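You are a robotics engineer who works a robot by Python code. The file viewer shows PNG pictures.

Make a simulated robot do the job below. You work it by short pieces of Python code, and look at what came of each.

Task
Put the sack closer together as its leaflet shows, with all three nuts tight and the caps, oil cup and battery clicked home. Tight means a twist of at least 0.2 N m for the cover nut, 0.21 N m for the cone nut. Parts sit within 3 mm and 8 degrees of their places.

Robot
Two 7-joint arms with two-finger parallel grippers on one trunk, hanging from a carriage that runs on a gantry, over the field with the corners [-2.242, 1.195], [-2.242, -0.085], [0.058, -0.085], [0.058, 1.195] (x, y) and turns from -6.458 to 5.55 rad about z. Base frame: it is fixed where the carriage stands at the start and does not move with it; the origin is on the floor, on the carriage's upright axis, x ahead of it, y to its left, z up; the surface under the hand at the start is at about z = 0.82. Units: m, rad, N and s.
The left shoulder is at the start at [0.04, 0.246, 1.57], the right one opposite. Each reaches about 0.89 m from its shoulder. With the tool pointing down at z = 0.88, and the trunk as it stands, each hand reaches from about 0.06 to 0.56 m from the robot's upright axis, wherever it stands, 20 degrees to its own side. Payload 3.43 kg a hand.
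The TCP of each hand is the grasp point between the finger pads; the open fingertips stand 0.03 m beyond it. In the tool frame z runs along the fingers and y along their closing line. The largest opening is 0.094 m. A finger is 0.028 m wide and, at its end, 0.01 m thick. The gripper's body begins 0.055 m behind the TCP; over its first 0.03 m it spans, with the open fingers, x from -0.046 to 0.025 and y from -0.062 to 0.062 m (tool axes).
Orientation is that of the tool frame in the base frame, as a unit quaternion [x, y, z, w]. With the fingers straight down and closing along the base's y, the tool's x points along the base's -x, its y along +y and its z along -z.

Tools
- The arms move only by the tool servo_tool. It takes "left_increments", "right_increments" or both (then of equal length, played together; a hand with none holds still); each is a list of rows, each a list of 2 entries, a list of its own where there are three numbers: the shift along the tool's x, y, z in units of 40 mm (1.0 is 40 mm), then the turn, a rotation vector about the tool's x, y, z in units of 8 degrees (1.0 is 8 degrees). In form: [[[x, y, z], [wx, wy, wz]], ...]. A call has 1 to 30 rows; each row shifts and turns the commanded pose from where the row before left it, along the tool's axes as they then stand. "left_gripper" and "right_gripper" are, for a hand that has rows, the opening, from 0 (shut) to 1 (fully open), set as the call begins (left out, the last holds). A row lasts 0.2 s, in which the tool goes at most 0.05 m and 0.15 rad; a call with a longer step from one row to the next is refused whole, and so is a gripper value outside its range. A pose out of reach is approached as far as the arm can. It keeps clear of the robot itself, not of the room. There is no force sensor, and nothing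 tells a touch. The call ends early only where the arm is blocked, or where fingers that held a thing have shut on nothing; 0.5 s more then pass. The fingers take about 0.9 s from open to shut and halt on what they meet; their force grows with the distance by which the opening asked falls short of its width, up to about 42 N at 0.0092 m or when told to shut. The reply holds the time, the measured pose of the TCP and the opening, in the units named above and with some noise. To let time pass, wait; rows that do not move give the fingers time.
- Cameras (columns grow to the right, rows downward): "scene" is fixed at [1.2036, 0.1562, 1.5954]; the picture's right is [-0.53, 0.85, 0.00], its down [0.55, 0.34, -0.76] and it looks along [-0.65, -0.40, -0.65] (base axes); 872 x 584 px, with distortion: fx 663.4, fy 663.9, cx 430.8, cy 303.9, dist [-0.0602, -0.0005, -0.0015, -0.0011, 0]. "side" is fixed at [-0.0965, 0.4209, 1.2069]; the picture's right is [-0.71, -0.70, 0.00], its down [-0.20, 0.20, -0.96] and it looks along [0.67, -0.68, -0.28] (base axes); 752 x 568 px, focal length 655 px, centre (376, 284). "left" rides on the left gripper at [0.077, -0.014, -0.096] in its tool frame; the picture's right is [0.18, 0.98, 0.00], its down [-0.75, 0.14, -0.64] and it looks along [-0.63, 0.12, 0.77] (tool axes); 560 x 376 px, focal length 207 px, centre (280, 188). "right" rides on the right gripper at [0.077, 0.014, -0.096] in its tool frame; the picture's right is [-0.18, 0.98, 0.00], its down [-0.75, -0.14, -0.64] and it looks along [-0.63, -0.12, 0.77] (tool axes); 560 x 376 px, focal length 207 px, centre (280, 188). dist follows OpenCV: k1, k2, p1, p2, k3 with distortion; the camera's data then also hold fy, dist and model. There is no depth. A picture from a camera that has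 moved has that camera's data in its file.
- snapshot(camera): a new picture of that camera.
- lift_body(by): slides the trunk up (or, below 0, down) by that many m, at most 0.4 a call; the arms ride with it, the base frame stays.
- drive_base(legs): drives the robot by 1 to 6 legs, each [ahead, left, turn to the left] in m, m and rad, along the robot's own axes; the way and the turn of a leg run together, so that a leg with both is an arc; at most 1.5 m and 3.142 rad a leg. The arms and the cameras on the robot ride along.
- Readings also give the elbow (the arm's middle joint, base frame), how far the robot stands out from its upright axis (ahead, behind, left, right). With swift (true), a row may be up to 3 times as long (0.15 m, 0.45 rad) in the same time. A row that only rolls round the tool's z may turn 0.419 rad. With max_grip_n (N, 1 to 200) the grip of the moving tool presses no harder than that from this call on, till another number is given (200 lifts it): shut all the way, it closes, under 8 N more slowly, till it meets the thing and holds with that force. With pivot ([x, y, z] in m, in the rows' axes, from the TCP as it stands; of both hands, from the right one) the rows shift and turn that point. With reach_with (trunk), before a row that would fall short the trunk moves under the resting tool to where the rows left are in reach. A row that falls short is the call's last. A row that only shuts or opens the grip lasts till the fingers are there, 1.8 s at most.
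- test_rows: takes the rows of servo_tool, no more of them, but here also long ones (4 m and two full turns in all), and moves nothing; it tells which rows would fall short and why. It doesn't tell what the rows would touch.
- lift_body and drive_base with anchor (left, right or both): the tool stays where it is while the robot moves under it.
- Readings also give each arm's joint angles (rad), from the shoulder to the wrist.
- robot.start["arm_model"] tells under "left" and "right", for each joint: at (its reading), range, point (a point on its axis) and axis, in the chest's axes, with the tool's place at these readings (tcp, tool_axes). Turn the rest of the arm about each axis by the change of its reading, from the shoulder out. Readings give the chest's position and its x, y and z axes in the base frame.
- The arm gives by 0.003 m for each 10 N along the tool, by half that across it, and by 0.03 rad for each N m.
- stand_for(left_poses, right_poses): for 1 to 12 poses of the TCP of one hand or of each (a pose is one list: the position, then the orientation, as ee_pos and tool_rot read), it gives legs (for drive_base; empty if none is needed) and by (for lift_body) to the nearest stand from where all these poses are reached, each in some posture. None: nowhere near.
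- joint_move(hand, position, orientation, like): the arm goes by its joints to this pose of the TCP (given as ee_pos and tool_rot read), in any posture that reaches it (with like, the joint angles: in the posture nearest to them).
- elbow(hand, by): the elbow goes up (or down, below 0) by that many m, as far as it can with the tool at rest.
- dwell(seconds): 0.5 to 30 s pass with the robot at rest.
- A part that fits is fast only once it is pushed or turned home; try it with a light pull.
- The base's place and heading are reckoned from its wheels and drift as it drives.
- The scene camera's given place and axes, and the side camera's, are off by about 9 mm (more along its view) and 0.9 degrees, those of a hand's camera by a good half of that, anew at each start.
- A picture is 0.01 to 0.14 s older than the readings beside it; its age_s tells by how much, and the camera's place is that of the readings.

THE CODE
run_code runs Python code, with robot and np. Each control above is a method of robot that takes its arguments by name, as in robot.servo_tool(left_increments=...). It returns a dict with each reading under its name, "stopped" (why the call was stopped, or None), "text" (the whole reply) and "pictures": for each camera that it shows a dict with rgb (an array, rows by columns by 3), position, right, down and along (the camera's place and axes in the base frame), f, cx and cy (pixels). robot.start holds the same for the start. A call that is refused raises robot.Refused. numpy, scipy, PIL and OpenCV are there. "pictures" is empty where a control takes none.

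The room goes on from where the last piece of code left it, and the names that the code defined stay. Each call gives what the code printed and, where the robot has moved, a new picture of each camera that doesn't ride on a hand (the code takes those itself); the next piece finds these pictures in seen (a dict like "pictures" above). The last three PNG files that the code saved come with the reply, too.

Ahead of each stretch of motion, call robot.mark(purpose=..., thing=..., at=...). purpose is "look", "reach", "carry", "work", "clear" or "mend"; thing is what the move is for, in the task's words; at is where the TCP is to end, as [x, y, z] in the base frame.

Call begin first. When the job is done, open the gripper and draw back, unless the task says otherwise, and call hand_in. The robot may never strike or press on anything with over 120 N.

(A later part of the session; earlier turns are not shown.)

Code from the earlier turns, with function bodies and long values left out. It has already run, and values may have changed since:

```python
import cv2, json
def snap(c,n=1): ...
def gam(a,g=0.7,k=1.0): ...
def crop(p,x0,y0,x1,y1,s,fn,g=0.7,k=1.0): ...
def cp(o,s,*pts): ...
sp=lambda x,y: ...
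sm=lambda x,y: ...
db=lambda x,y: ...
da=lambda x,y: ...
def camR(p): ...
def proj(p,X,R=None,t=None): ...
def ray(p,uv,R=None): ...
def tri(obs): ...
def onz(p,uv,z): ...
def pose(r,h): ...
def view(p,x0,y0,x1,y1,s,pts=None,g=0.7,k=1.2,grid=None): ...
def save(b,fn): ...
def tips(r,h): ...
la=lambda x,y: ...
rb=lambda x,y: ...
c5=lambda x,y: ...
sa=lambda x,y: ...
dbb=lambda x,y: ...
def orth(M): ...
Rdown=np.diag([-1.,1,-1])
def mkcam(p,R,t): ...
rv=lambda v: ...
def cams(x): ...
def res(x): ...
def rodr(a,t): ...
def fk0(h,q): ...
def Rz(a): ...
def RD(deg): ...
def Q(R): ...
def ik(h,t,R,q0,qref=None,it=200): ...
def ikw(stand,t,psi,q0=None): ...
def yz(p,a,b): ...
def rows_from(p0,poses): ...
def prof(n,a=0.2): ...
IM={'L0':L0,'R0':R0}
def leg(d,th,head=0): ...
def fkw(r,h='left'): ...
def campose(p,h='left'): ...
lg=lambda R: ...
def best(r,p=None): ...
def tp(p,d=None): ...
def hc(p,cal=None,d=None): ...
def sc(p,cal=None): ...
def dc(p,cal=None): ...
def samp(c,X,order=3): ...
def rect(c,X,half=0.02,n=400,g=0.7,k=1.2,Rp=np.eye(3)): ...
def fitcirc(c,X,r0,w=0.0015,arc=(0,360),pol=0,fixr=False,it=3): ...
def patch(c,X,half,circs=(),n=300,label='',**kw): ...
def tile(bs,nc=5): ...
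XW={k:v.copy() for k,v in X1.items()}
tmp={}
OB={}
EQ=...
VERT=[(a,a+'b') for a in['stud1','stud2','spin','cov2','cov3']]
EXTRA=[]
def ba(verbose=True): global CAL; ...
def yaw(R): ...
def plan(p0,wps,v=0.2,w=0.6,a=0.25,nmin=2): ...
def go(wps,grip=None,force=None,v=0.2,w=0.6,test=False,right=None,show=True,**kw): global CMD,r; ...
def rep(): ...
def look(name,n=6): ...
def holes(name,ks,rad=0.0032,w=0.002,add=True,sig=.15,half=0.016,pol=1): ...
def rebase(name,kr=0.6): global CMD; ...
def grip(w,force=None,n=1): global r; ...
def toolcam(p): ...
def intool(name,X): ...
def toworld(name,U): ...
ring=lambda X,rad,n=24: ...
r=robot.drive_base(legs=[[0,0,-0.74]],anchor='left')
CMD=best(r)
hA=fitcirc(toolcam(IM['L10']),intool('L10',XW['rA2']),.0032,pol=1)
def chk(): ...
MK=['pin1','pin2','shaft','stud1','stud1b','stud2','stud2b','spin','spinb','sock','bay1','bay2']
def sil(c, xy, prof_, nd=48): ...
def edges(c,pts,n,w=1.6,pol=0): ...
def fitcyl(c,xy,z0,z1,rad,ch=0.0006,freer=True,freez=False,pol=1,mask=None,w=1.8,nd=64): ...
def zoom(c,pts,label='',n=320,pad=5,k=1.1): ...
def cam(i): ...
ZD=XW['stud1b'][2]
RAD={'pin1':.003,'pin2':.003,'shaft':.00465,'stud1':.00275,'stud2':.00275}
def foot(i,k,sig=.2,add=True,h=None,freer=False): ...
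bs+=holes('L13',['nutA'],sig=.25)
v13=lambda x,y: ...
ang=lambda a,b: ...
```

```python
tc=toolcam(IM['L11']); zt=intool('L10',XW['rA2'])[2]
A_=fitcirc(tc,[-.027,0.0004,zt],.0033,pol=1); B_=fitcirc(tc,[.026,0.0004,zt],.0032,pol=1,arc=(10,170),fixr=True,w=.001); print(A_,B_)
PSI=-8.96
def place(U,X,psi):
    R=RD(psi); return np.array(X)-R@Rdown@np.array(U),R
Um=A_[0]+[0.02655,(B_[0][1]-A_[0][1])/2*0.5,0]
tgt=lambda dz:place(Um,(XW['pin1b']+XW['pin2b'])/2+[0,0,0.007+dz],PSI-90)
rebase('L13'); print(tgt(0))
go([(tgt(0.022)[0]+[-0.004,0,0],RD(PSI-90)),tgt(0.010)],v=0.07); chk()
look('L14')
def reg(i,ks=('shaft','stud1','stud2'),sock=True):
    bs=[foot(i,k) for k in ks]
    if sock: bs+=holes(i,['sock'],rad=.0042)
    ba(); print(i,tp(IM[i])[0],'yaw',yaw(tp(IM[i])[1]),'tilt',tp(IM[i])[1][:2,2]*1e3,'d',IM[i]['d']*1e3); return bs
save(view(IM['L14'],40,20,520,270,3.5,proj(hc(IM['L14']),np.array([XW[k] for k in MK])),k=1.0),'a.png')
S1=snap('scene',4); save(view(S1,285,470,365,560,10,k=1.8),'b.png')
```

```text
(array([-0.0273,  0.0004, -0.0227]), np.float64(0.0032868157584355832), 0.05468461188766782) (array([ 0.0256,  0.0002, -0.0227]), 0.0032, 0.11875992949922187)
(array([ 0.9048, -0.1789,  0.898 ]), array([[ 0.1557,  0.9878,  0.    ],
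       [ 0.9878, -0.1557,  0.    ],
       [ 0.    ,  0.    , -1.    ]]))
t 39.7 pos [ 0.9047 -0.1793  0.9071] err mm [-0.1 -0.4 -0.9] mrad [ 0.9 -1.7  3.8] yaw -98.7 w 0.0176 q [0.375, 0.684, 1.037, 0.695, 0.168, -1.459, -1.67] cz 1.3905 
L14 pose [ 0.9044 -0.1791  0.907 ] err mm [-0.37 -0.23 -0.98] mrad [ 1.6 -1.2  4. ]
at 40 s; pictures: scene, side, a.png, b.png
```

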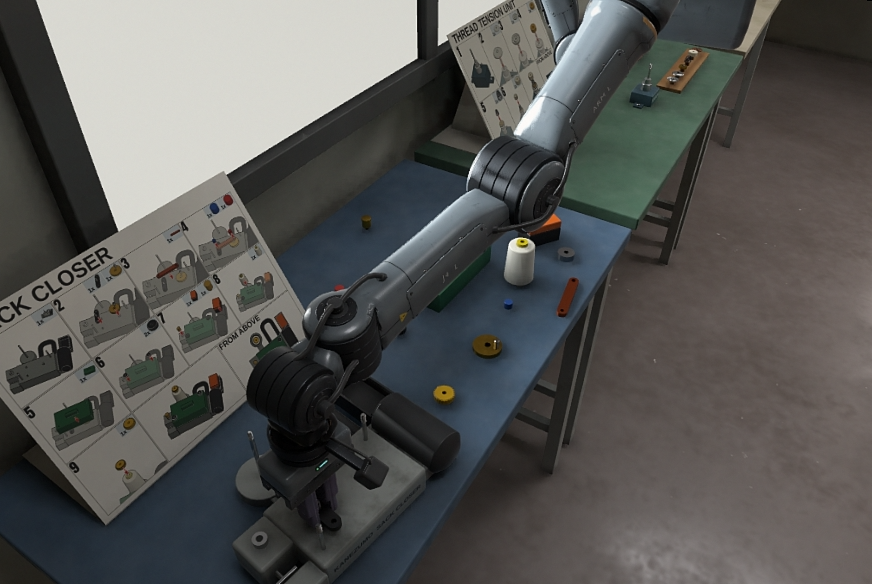

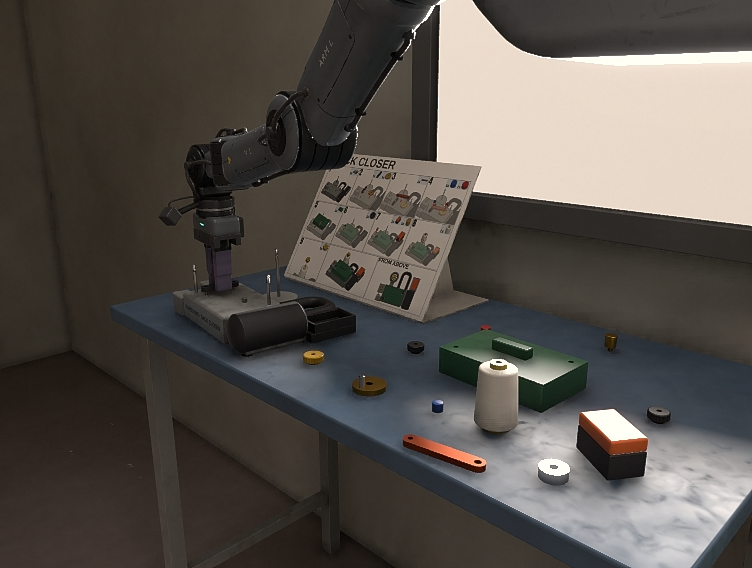

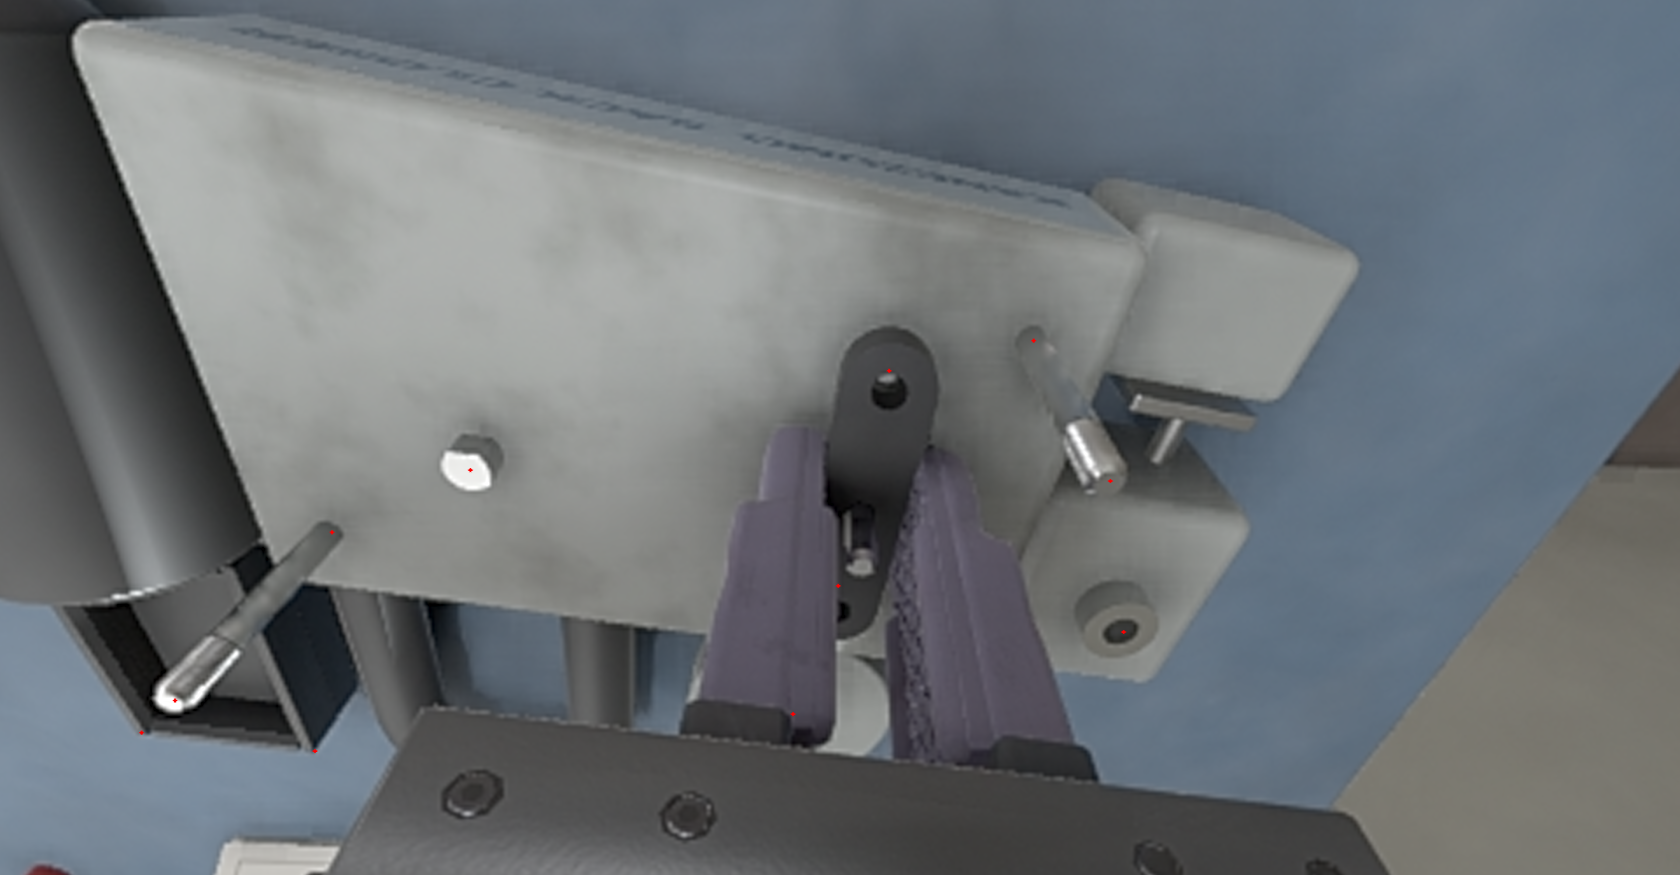

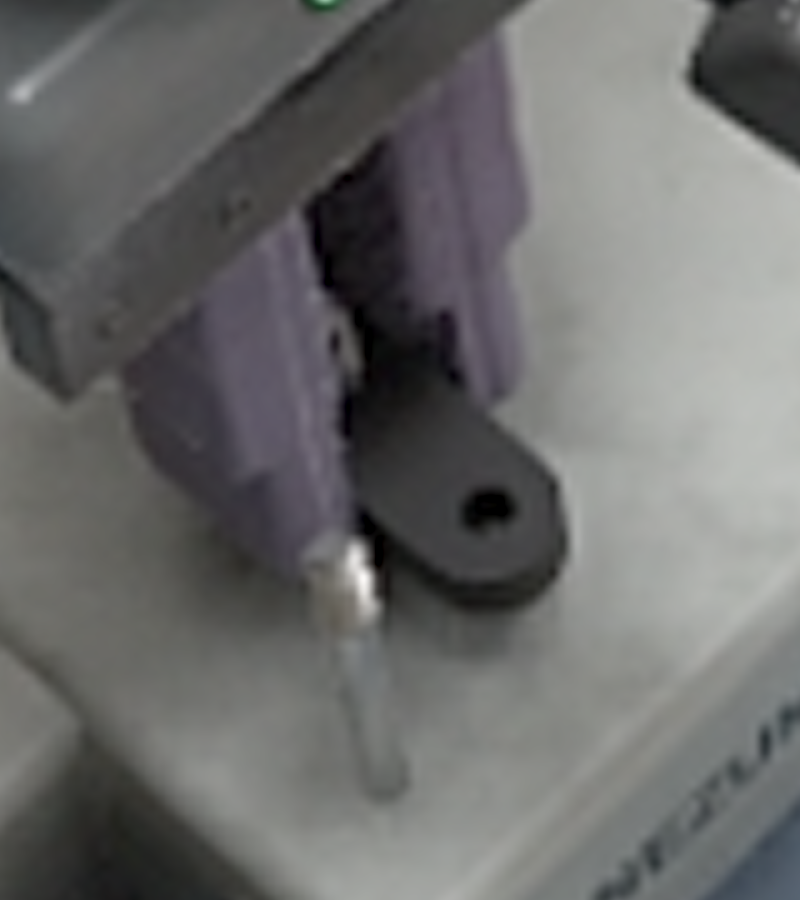

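```python
bs=reg('L14')
tc=toolcam(IM['L11']); zt=intool('L10',XW['rA2'])[2]
A_=fitcirc(tc,[-.027,0.0004,zt],.0033,pol=1); B_=fitcirc(tc,[.026,0.0004,zt],.0032,pol=1,arc=(10,170),fixr=True,w=.001); print(A_,B_)
A2=fitcirc(toolcam(IM['L14']),A_[0],.0033,pol=1,arc=(-100,100),fixr=True,w=.001);print(A2)
hw=toworld('L14',A_[0]); print('A-pin1',(hw-XW['pin1'])*1e3,'B-pin2',(toworld('L14',B_[0])-XW['pin2'])*1e3)
Y=fitcirc(sc(S1),hw,.0033,pol=1); print('scene',(Y[0]-XW['pin1'])*1e3,Y[1])
print('tri',(tri([(sc(S1),proj(sc(S1),Y[0])),(cam('L14'),proj(cam('L14'),hw))])-XW['pin1'])*1e3)
save(tile(bs,4),'a.png')
```

```text
L14 shaft [ 0.8243 -0.1753  0.0046] [-0.46  0.08] 0.22
L14 stud1 [ 0.9365 -0.1481  0.0027] [-0.67  0.09] 0.2
L14 stud2 [ 0.7834 -0.1967  0.0027] [-0.26  0.34] 0.2
L14 sock [ 0.9697 -0.2153  0.8773] [-0.73  0.03] r 4.15 0.06
  big D stud2 [-0.9362  0.2492]
rms 0.593548989592677 handcal [ 3.9687 -3.9539 -2.139   3.0252  3.9618  7.2418] sd [0.2872 0.2454 0.357  0.8087 0.991  1.0315]
L14 [ 0.9047 -0.1791  0.9072] yaw -98.72208433659857 tilt [1.0385 1.5909] d [0.3219 0.0211 0.157  0.0072 0.1506 0.1981]
(array([-0.0274,  0.0004, -0.0225]), np.float64(0.0032871670348214774), 0.05606623596506055) (array([ 0.0255,  0.0002, -0.0225]), 0.0032, 0.11883059584105893)
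(array([-0.0273,  0.0004, -0.0225]), 0.0033, 0.03985404354962108)
A-pin1 [ 0.161  -0.1334  9.4414] B-pin2 [0.3053 0.0595 9.3484]
scene [ 0.4128 -0.205   9.4414] 0.0031694147102620217
tri [ 0.2038 -0.3992  8.9277]
at 40 s; pictures: a.png
```

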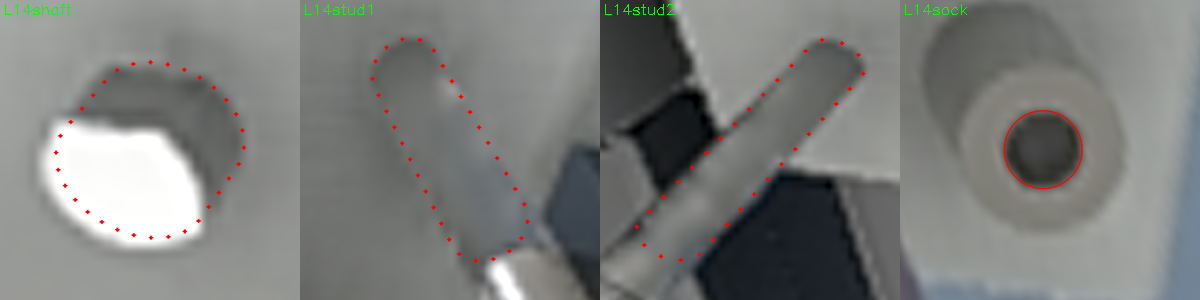

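```python
rebase('L14',0.8)
p=CMD[0]+[-0.00025,0.00012,0]
go([(p+[0,0,-0.0012],RD(PSI-90)),(p+[0,0,-0.0055],RD(PSI-90))],v=0.012); chk()
look('L15'); reg('L15')
print(fitcirc(toolcam(IM['L15']),A_[0],.009,pol=0,arc=(100,260),w=.001),fitcirc(toolcam(IM['L14']),A_[0],.009,pol=0,arc=(100,260),w=.001))
save(np.hstack([view(IM[k],240,100,340,220,8,k=1.3) for k in('L14','L15')]),'a.png')
save(tile([patch(cam(i),XW['shaft'],.008,[(XW['shaft'],.00465)],n=400,label=i,k=1,g=1) for i in('L13','L14','L15','S')],4),'b.png')
```

```text
t 41.0 pos [ 0.905  -0.1788  0.9022] err mm [0.6 0.2 0.5] mrad [-3.4  6.1 -5.3] yaw -99.3 w 0.0176 q [0.384, 0.695, 1.042, 0.66, 0.155, -1.44, -1.672] cz 1.3905 
L15 pose [ 0.9044 -0.1782  0.9017] err mm [-0.1   0.77 -0.02] mrad [-2.9  5.8 -5.4]
L15 shaft [ 0.8242 -0.1751  0.0046] [-0.35  0.22] 0.23
L15 stud1 [ 0.9369 -0.1479  0.0027] [-0.04  0.21] 0.24
L15 stud2 [ 0.7831 -0.1964  0.0027] [-0.36  0.57] 0.2
L15 sock [ 0.9701 -0.2153  0.8774] [ 0.02 -0.04] r 4.21 0.07
  big D stud2 [-0.9512  0.2476]
rms 0.5931659018802035 handcal [ 3.969  -3.9555 -2.1493  3.0499  3.9884  6.855 ] sd [0.2858 0.2441 0.3548 0.7921 0.9834 0.9698]
L15 [ 0.9045 -0.1785  0.9015] yaw -99.2387749309208 tilt [-5.9843 -2.968 ] d [ 0.1265 -0.2767 -0.2161 -0.0467  0.216   0.5206]
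(array([-0.0275,  0.0004, -0.0225]), np.float64(0.008784369259143191), 0.0678131663777446) (array([-0.0269,  0.    , -0.0225]), np.float64(0.009398195160671705), 0.1467391551223125)
at 41 s; pictures: scene, side, a.png, b.png
```

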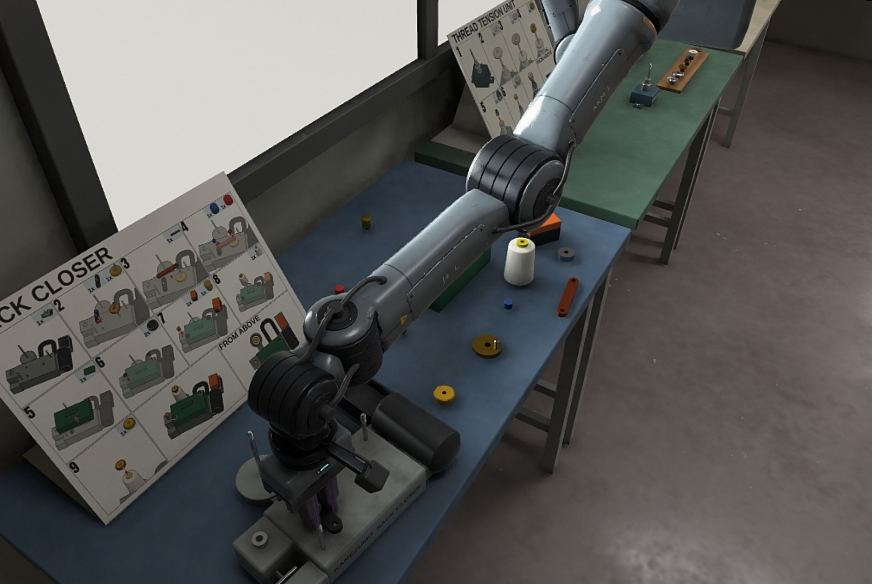

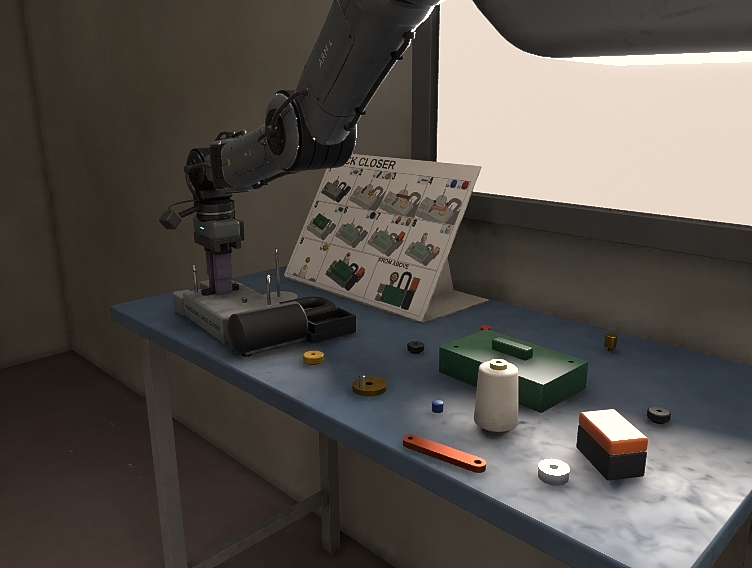

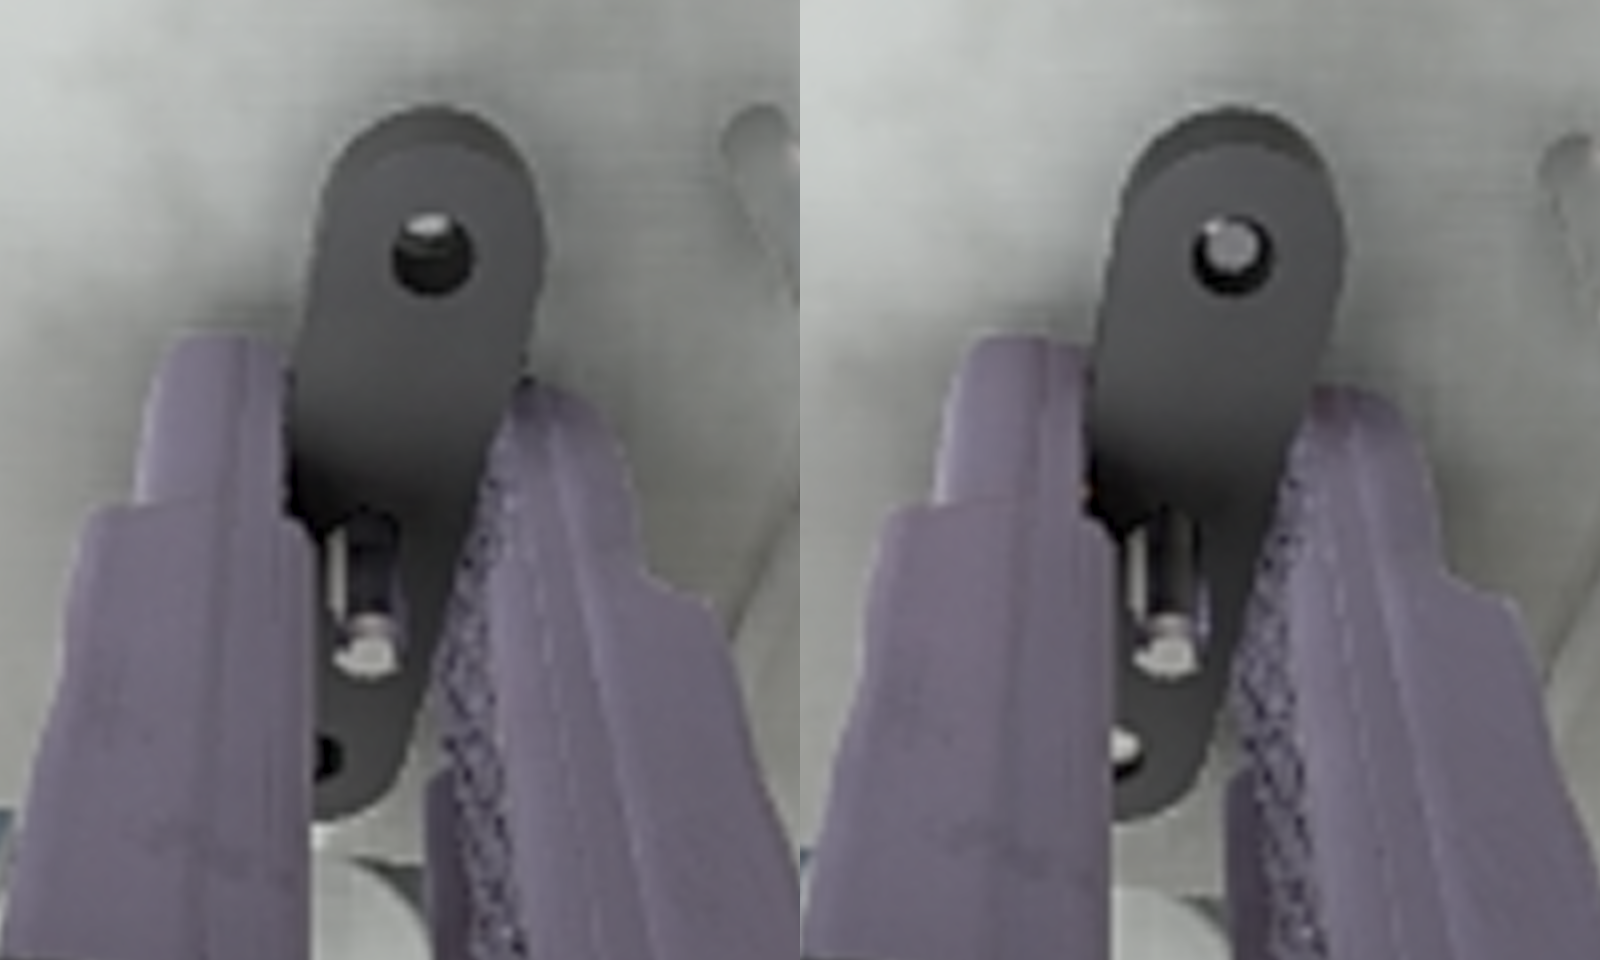

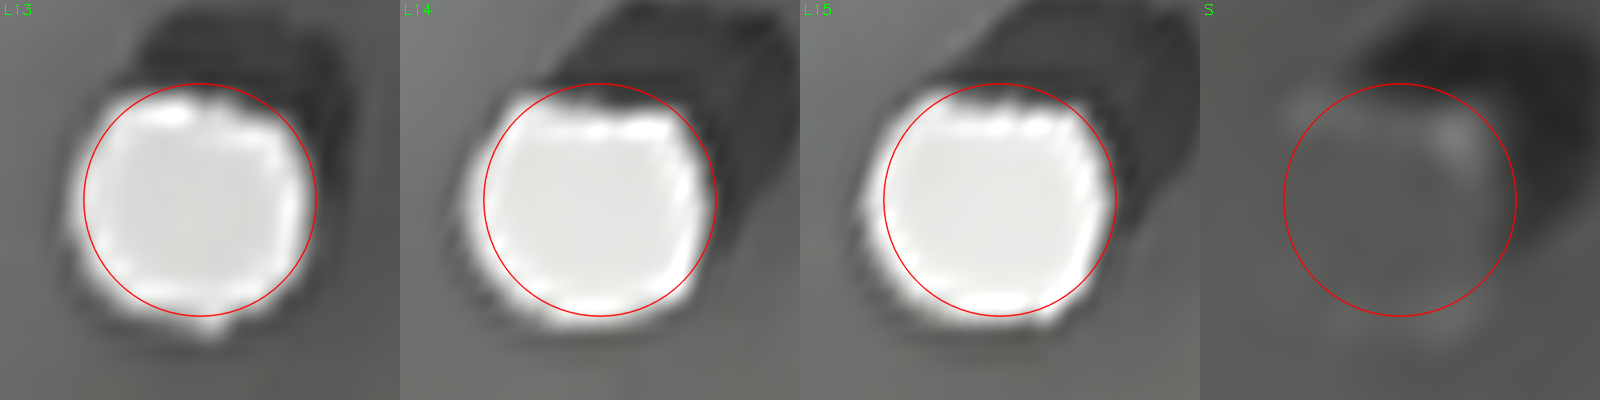

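```python
go([(CMD[0]+[0,0,-0.0042],CMD[1])],v=0.015); chk()
robot.mark(purpose='clear',thing='black lever',at=[0.89,-0.175,0.96])
grip(0.030)
look('L16')
save(view(IM['L16'],240,100,340,220,8,k=1.3),'a.png')
print(XW['crank'],XW['crankpin'],ang('crank','crankpin'))
save(tile([patch(c,XW['crank'],.012,[(XW['crank'],.005)],n=400,k=1.3,g=1) for c in(cam('L0'),cam('L1'),cam('S'),cam('D'))],4),'b.png')
pp_=(XW['pin1']+XW['pin2'])/2; Ll=np.linalg.norm(XW['linkA']-XW['linkB']); dd=(pp_-XW['shaft'])[:2]; rc=np.linalg.norm((XW['crankpin']-XW['crank'])[:2]); Dd=np.linalg.norm(dd)
print(Ll,Dd,rc,np.degrees(np.arctan2(dd[1],dd[0])-np.arccos((Dd**2+rc**2-Ll**2)/(2*Dd*rc))))
```

```text
t 41.7 pos [ 0.9045 -0.1783  0.8998] err mm [0.  0.7 2.3] mrad [-1.   3.7 -0.5] yaw -99.0 w 0.0176 q [0.384, 0.695, 1.04, 0.654, 0.155, -1.433, -1.669] cz 1.3907 
t 42.5 pos [ 0.9049 -0.1783  0.8997] err mm [0.5 0.7 2.2] mrad [-0.2  2.   0.3] yaw -98.9 w 0.0301 q [0.384, 0.695, 1.04, 0.654, 0.155, -1.431, -1.667] cz 1.3905 
L16 pose [ 0.9047 -0.1782  0.8995] err mm [0.2  0.83 2.03] mrad [-0.6  1.3 -0.4]
[ 0.5024 -0.1582  0.827 ] [ 0.5011 -0.143   0.8422] 94.77168083913998
0.08729694982870988 0.08050964387689524 0.015263526246928423 -113.62725607992908
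at 43 s; pictures: scene, side, a.png, b.png
```

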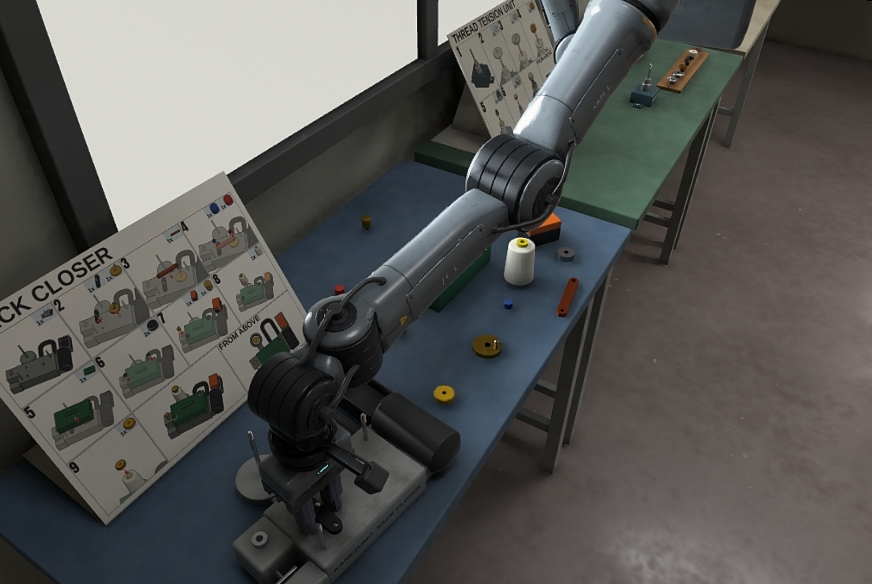

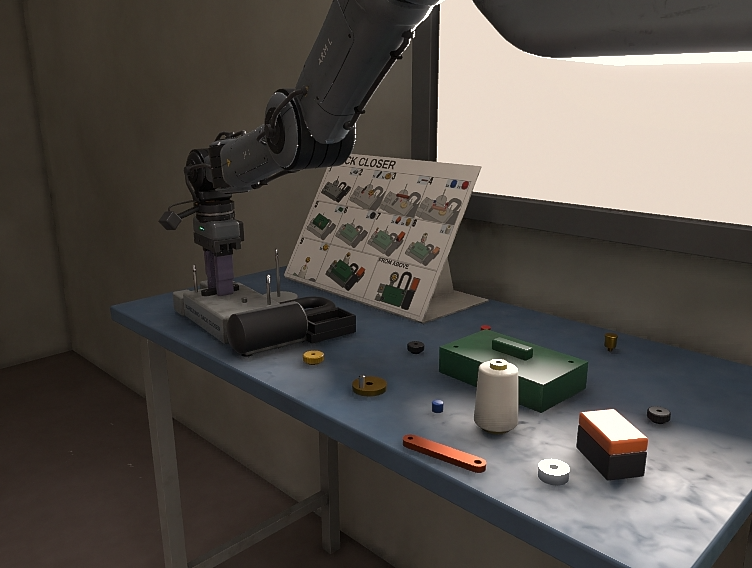

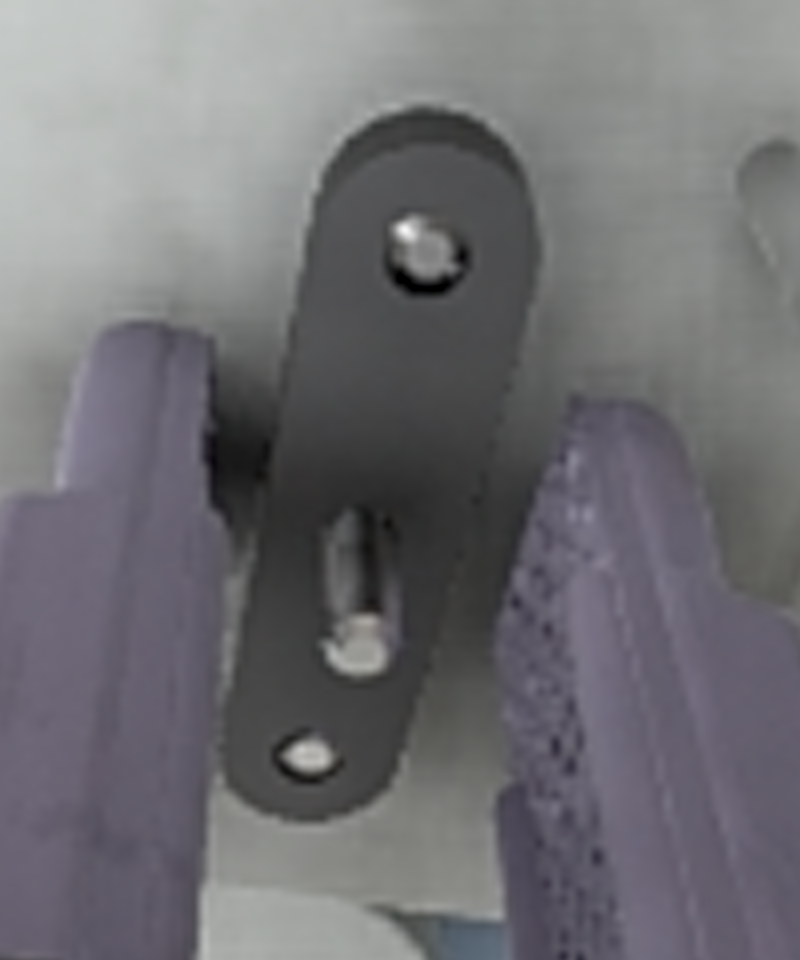

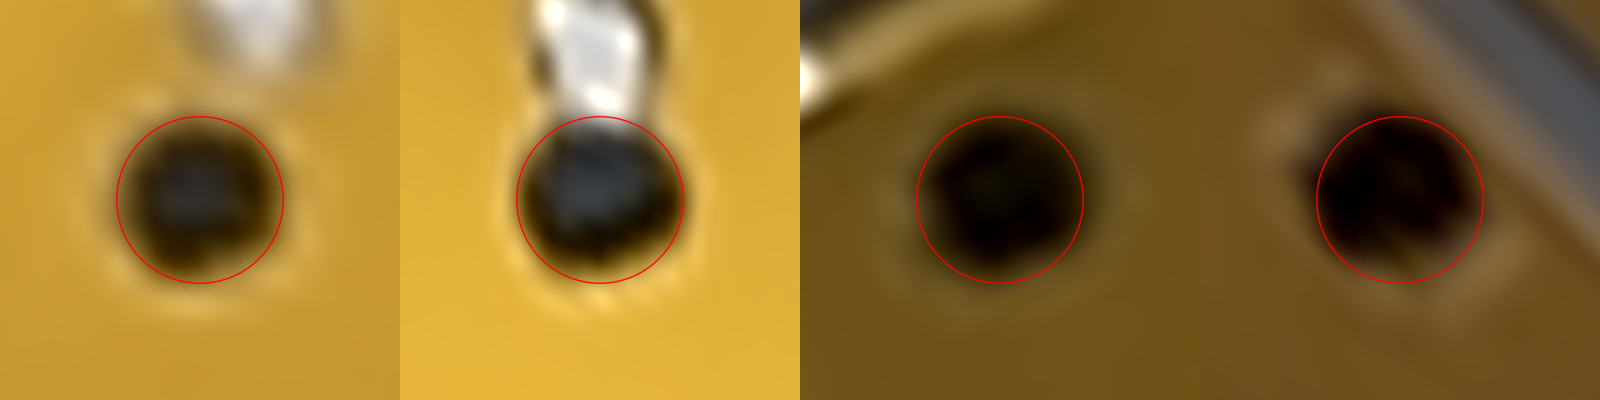

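```python
for kk in [kk for kk in OB if kk[1] in('shaftb','shaft')]: OB[kk]=(OB[kk][0],0.6)
for k,src_ in(('lev1','pin1'),('lev2','pin2')): XW[k]=np.r_[XW[src_][:2],0.8766]
EQ.append(['lev1','lev2'])
bs=[foot('L16',k) for k in('stud1','stud2')]+holes('L16',['sock'],rad=.0042)+holes('L16',['lev1','lev2'],rad=.0033,w=.0009)
for k in('stud1b','stud2b','pin1b','pin2b'):
    for kk in [kk for kk in OB if kk[1]==k]: OB[kk]=(OB[kk][0],0.3)
EXTRA.append(lambda X,l:(X['lev1'][2]-X['rockA'][2]-0.050)/.0003)
EXTRA.append(lambda X,l:(X['lev1'][2]-X['pin1b'][2]-0.0072)/.0003)
ba()
for k in['lev1','lev2','pin1b','pin2b','shaft','sock','rockA']:print(k,XW[k])
save(tile(bs),'a.png')
cr=XW['crank']
wp=[(CMD[0]+[0,0,0.035],CMD[1]),([0.86,-0.17,0.964],RD(-101)),([0.72,-0.16,0.955],RD(-108)),([0.56,-0.158,0.92],RD(-117)),([cr[0],cr[1],0.895],RD(-120))]
go(wp+[([cr[0],cr[1],0.849],RD(-120))],test=True)
```

```text
L16 stud1 [ 0.9369 -0.1473  0.0027] [-0.04  0.73] 0.16
L16 stud2 [ 0.7837 -0.196   0.0027] [0.2  0.82] 0.17
L16 sock [ 0.9697 -0.2143  0.8775] [-0.37  0.8 ] r 4.12 0.1
L16 lev1 [ 0.9089 -0.1515  0.8766] [-0.16  0.32] r 3.26 0.09
L16 lev2 [ 0.9006 -0.2034  0.8766] [-0.21  0.8 ] r 3.66 0.12
  big D stud2 [-0.9468  0.2178]
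rms 0.5852857771615846 handcal [ 4.0146 -3.9909 -2.2448  2.8133  4.0209  6.4116] sd [0.2905 0.2459 0.3577 0.8053 0.9998 0.9752]
lev1 [ 0.9091 -0.1522  0.8761]
lev2 [ 0.9007 -0.2045  0.8761]
pin1b [ 0.9091 -0.1516  0.8686]
pin2b [ 0.9008 -0.2041  0.8686]
shaft [ 0.8245 -0.1751  0.8755]
sock [ 0.9701 -0.215   0.8775]
rockA [ 0.5897 -0.2314  0.8265]
15 every row is in reach
at 43 s; pictures: scene, side, a.png
```

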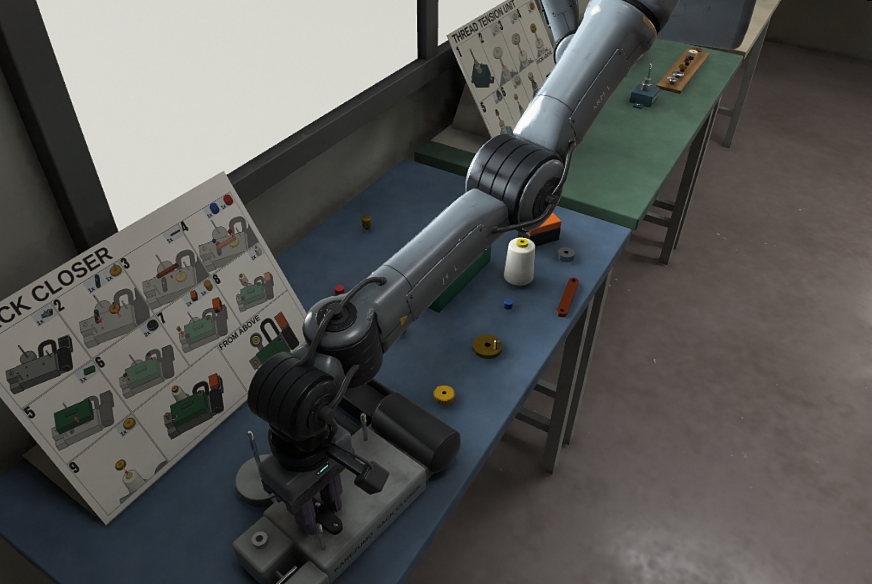

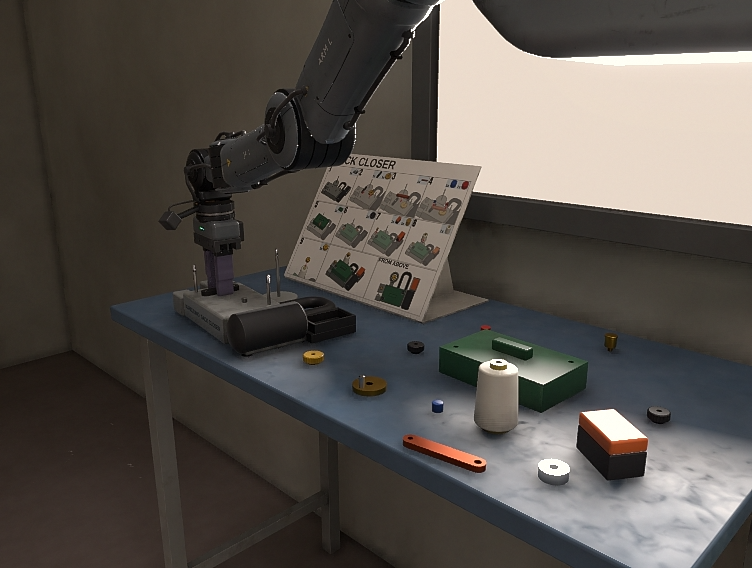

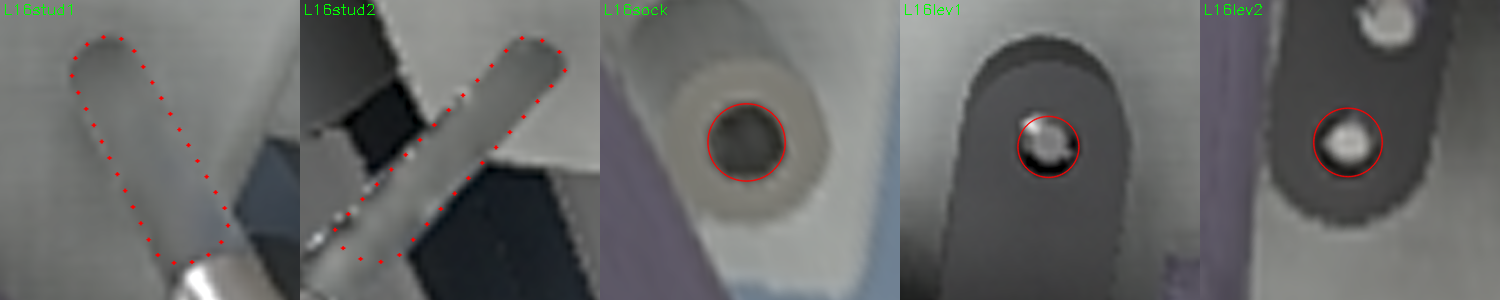

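```python
OB['L16','lev2']=(OB['L16','lev2'][0],.5)
robot.mark(purpose='reach',thing='crank disc (step 2)',at=[float(cr[0]),float(cr[1]),0.849])
go(wp,grip=0.076); chk()
look('L17'); print(r['text'])
save(view(IM['L17'],40,20,520,270,3.5,k=1.0),'a.png')
save(patch(cam('L17'),XW['crank'],.03,n=900,k=1,g=1),'b.png')
```

```text
t 46.3 pos [ 0.5036 -0.1559  0.8966] err mm [1.2 2.3 1.6] mrad [-1.5  1.3 -2.8] yaw -120.2 w 0.0757 q [-0.476, -0.171, 0.51, 2.164, 0.775, -1.705, -2.011] cz 1.3911 
L17 pose [ 0.503  -0.1554  0.8966] err mm [0.6  2.83 1.6 ] mrad [-1.1  1.4 -3.2]
clock: 46.3
left_ee_pos: [0.5034, -0.1552, 0.8966]
left_tool_rot: [0.867, 0.499, -0.001, 0.0]
left_grip_width: 0.0757
left_joint angles: [-0.476, -0.171, 0.51, 2.164, 0.775, -1.705, -2.011]
left_elbow: [0.2384, 0.0634, 1.0824]
right_ee_pos: [-0.026, -0.3861, 1.6016]
right_tool_rot: [-0.116, -0.011, -0.529, 0.841]
right_grip_width: 0.0938
right_joint angles: [0.38, -0.089, -0.187, 2.403, -0.211, 0.492, -0.033]
right_elbow: [-0.1161, -0.2899, 1.0896]
left joints allow a turn about the tool's z of: [0.349, -1.571]
trunk travel left (down, up): [-0.544, 0.237]
robot x, y, heading: [0.0559, -0.0581, -1.388]
stands out: [0.423, 0.167, 0.483, 0.308]
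chest position: [0.0567, -0.0608, 1.3911]
chest axes: [[0.1846, -0.9828, 0.0], [0.9828, 0.1846, 0.0001], [-0.0001, 0.0, 1.0]]
at 46 s; pictures: scene, side, a.png, b.png
```

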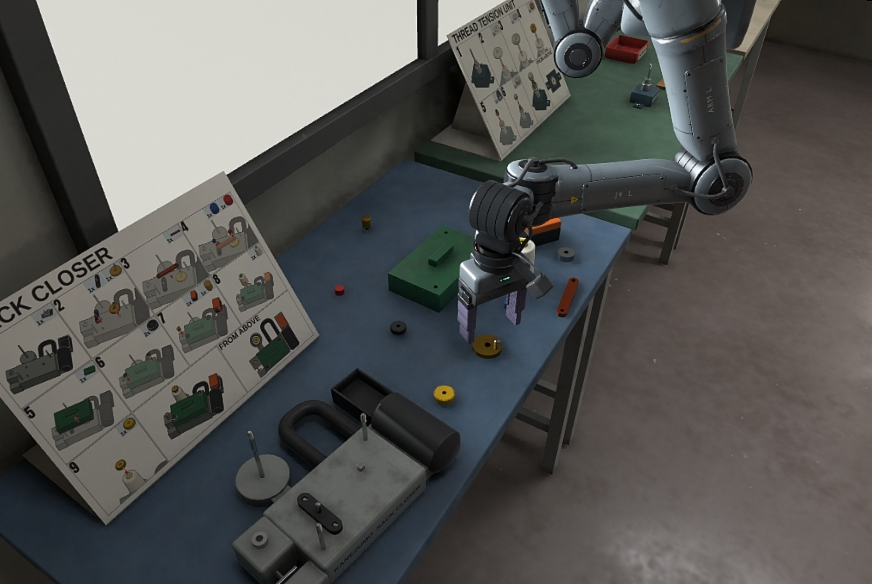

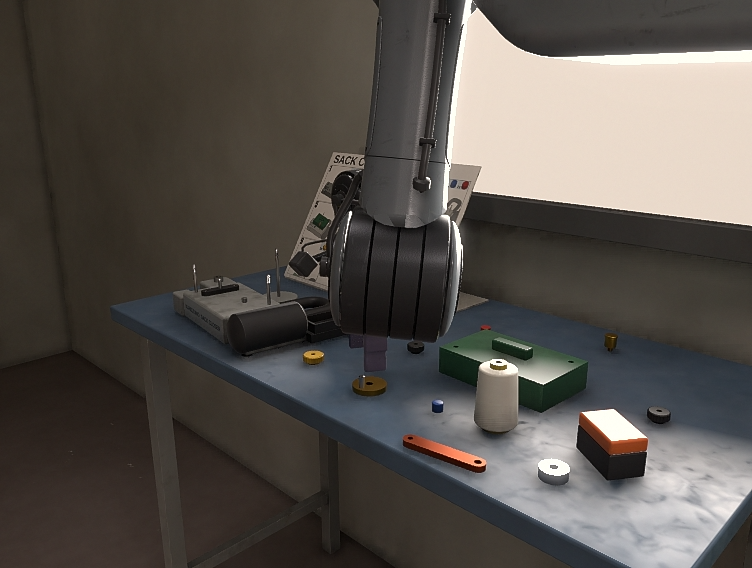

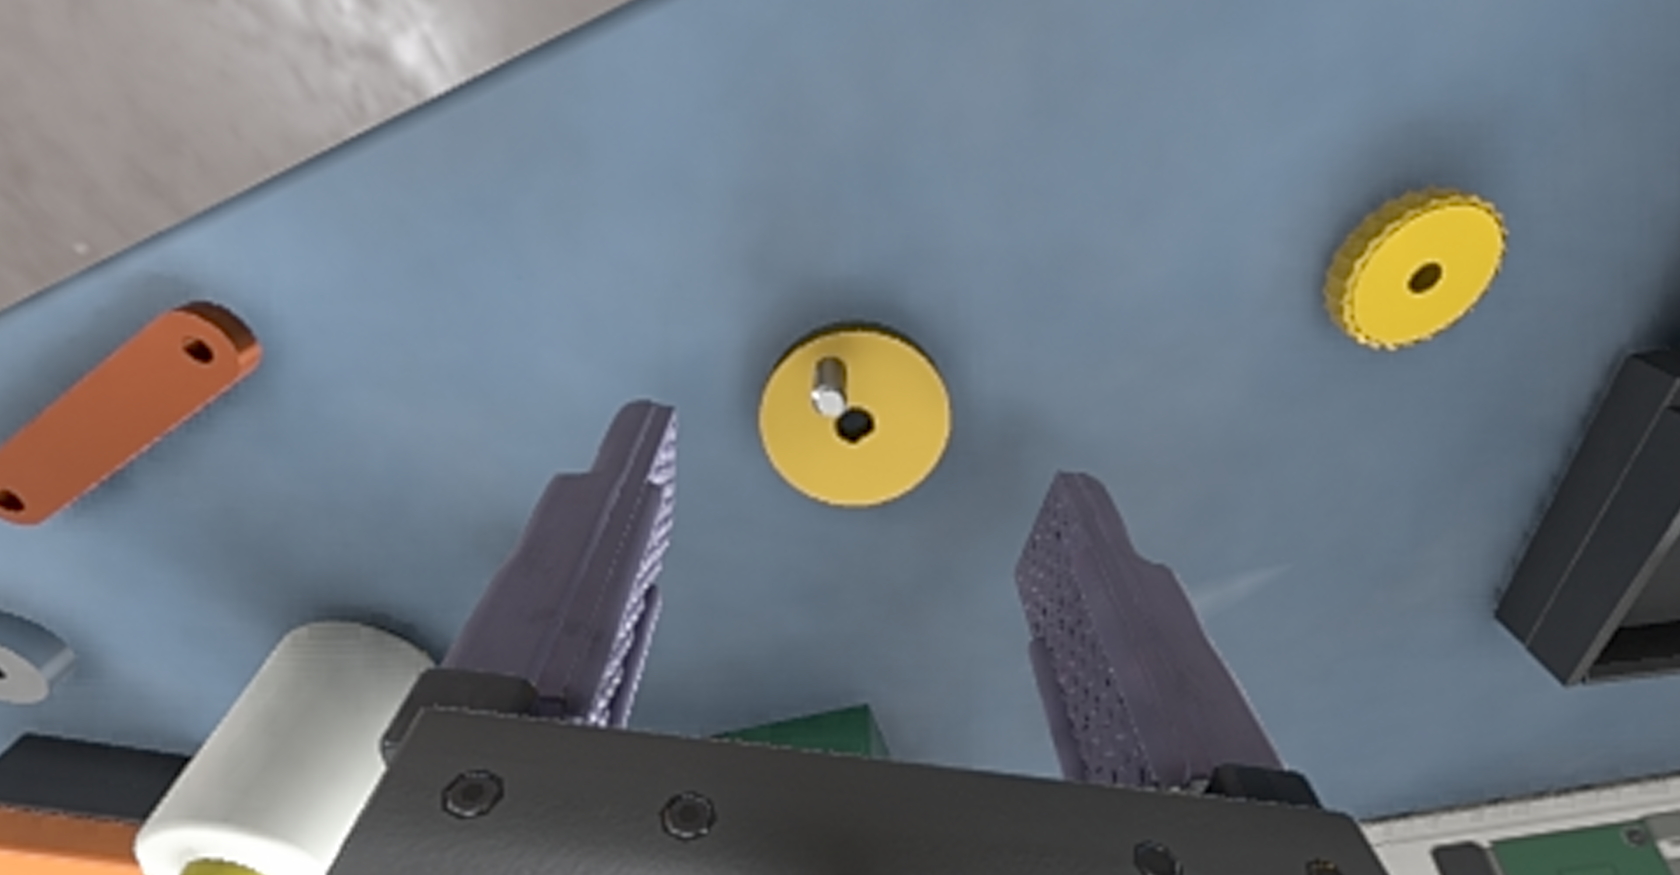

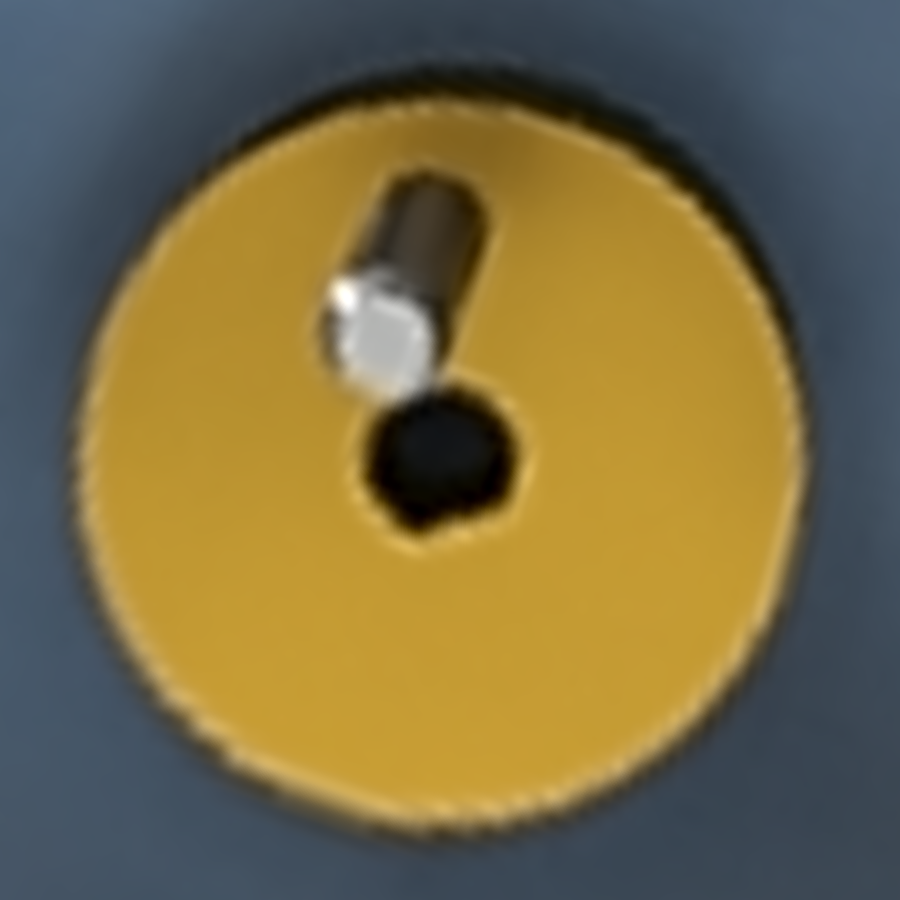

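```python
bs=holes('L17',['crank'],rad=.0244,pol=0,half=.03,sig=.1)+holes('L17',['ynut','linkB'])+holes('L17',['linkA'],rad=.004,sig=.2)
ba(); rebase('L17'); cr=XW['crank']; print(cr,XW['linkA'],XW['linkB'])
x,pts,e=fitcyl(cam('L17'),XW['crankpin'][:2],cr[2],XW['crankpin'][2],.004,pol=0,freez=True); print(x,e,x[:2]-cr[:2]); bs.append(zoom(cam('L17'),pts[::2],n=300))
go([([cr[0],cr[1],0.868],RD(-120)),([cr[0],cr[1],0.8490],RD(-120))],v=0.07,grip=0.066); chk()
grip(0,12)
look('L18'); bs+=holes('L18',['ynut']); ba(False)
tc=toolcam(IM['L18']); U=intool('L18',cr); A_=fitcirc(tc,U,.0244,pol=0,w=.0015); print(tp(IM['L18'])[0],U,A_)
save(tile(bs),'a.png');save(patch(tc,U,.03,[A_[:2]],n=900,k=1,g=1),'b.png')
```

```text
L17 crank [ 0.5018 -0.159   0.8269] [-0.61 -0.82] r 24.14 0.08
L17 ynut [ 0.6299 -0.1655  0.8317] [-0.67 -0.93] r 3.2 0.05
L17 linkB [ 0.3611 -0.0875  0.8267] [-0.98 -0.27] r 3.08 0.13
L17 linkA [ 0.2742 -0.1008  0.8267] [-1.6  -0.04] r 4.06 0.17
  big D stud2 [-0.9259  0.2204]
rms 0.5884591857459645 handcal [ 4.1339 -4.1916 -2.3859  2.7765  4.3111  5.5046] sd [0.2706 0.2274 0.3364 0.7748 0.9824 0.8739]
[ 0.5022 -0.1583  0.827 ] [ 0.2753 -0.1005  0.827 ] [ 0.3618 -0.0871  0.827 ]
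[ 0.5017 -0.1427  0.0037  0.8442] 0.2211229278828833 [-0.0005  0.0156]
t 48.1 pos [ 0.5019 -0.1605  0.8504] err mm [-0.4 -2.1  1.4] mrad [-3.7  2.1 -3.6] yaw -120.2 w 0.0665 q [-0.36, -0.218, 0.532, 1.995, 1.066, -1.58, -2.351] cz 1.3914 
t 50.1 pos [ 0.5023 -0.1601  0.8499] err mm [ 0.1 -1.7  0.9] mrad [ 0.3 -0.2 -5.2] yaw -120.3 w 0.0466 q [-0.365, -0.213, 0.527, 1.995, 1.066, -1.58, -2.346] cz 1.3913 
L18 pose [ 0.5021 -0.1597  0.8498] err mm [-0.16 -1.36  0.83] mrad [ 0.2 -0.6 -5.2]
L18 ynut [ 0.6308 -0.1649  0.8318] [ 0.5  -0.32] r 3.2 0.05
[ 0.5019 -0.1596  0.8496] [-0.0013 -0.0004 -0.0227] (array([-0.0014,  0.0003, -0.0227]), np.float64(0.02400868543646623), 0.07332993009988975)
at 50 s; pictures: scene, side, a.png, b.png
```

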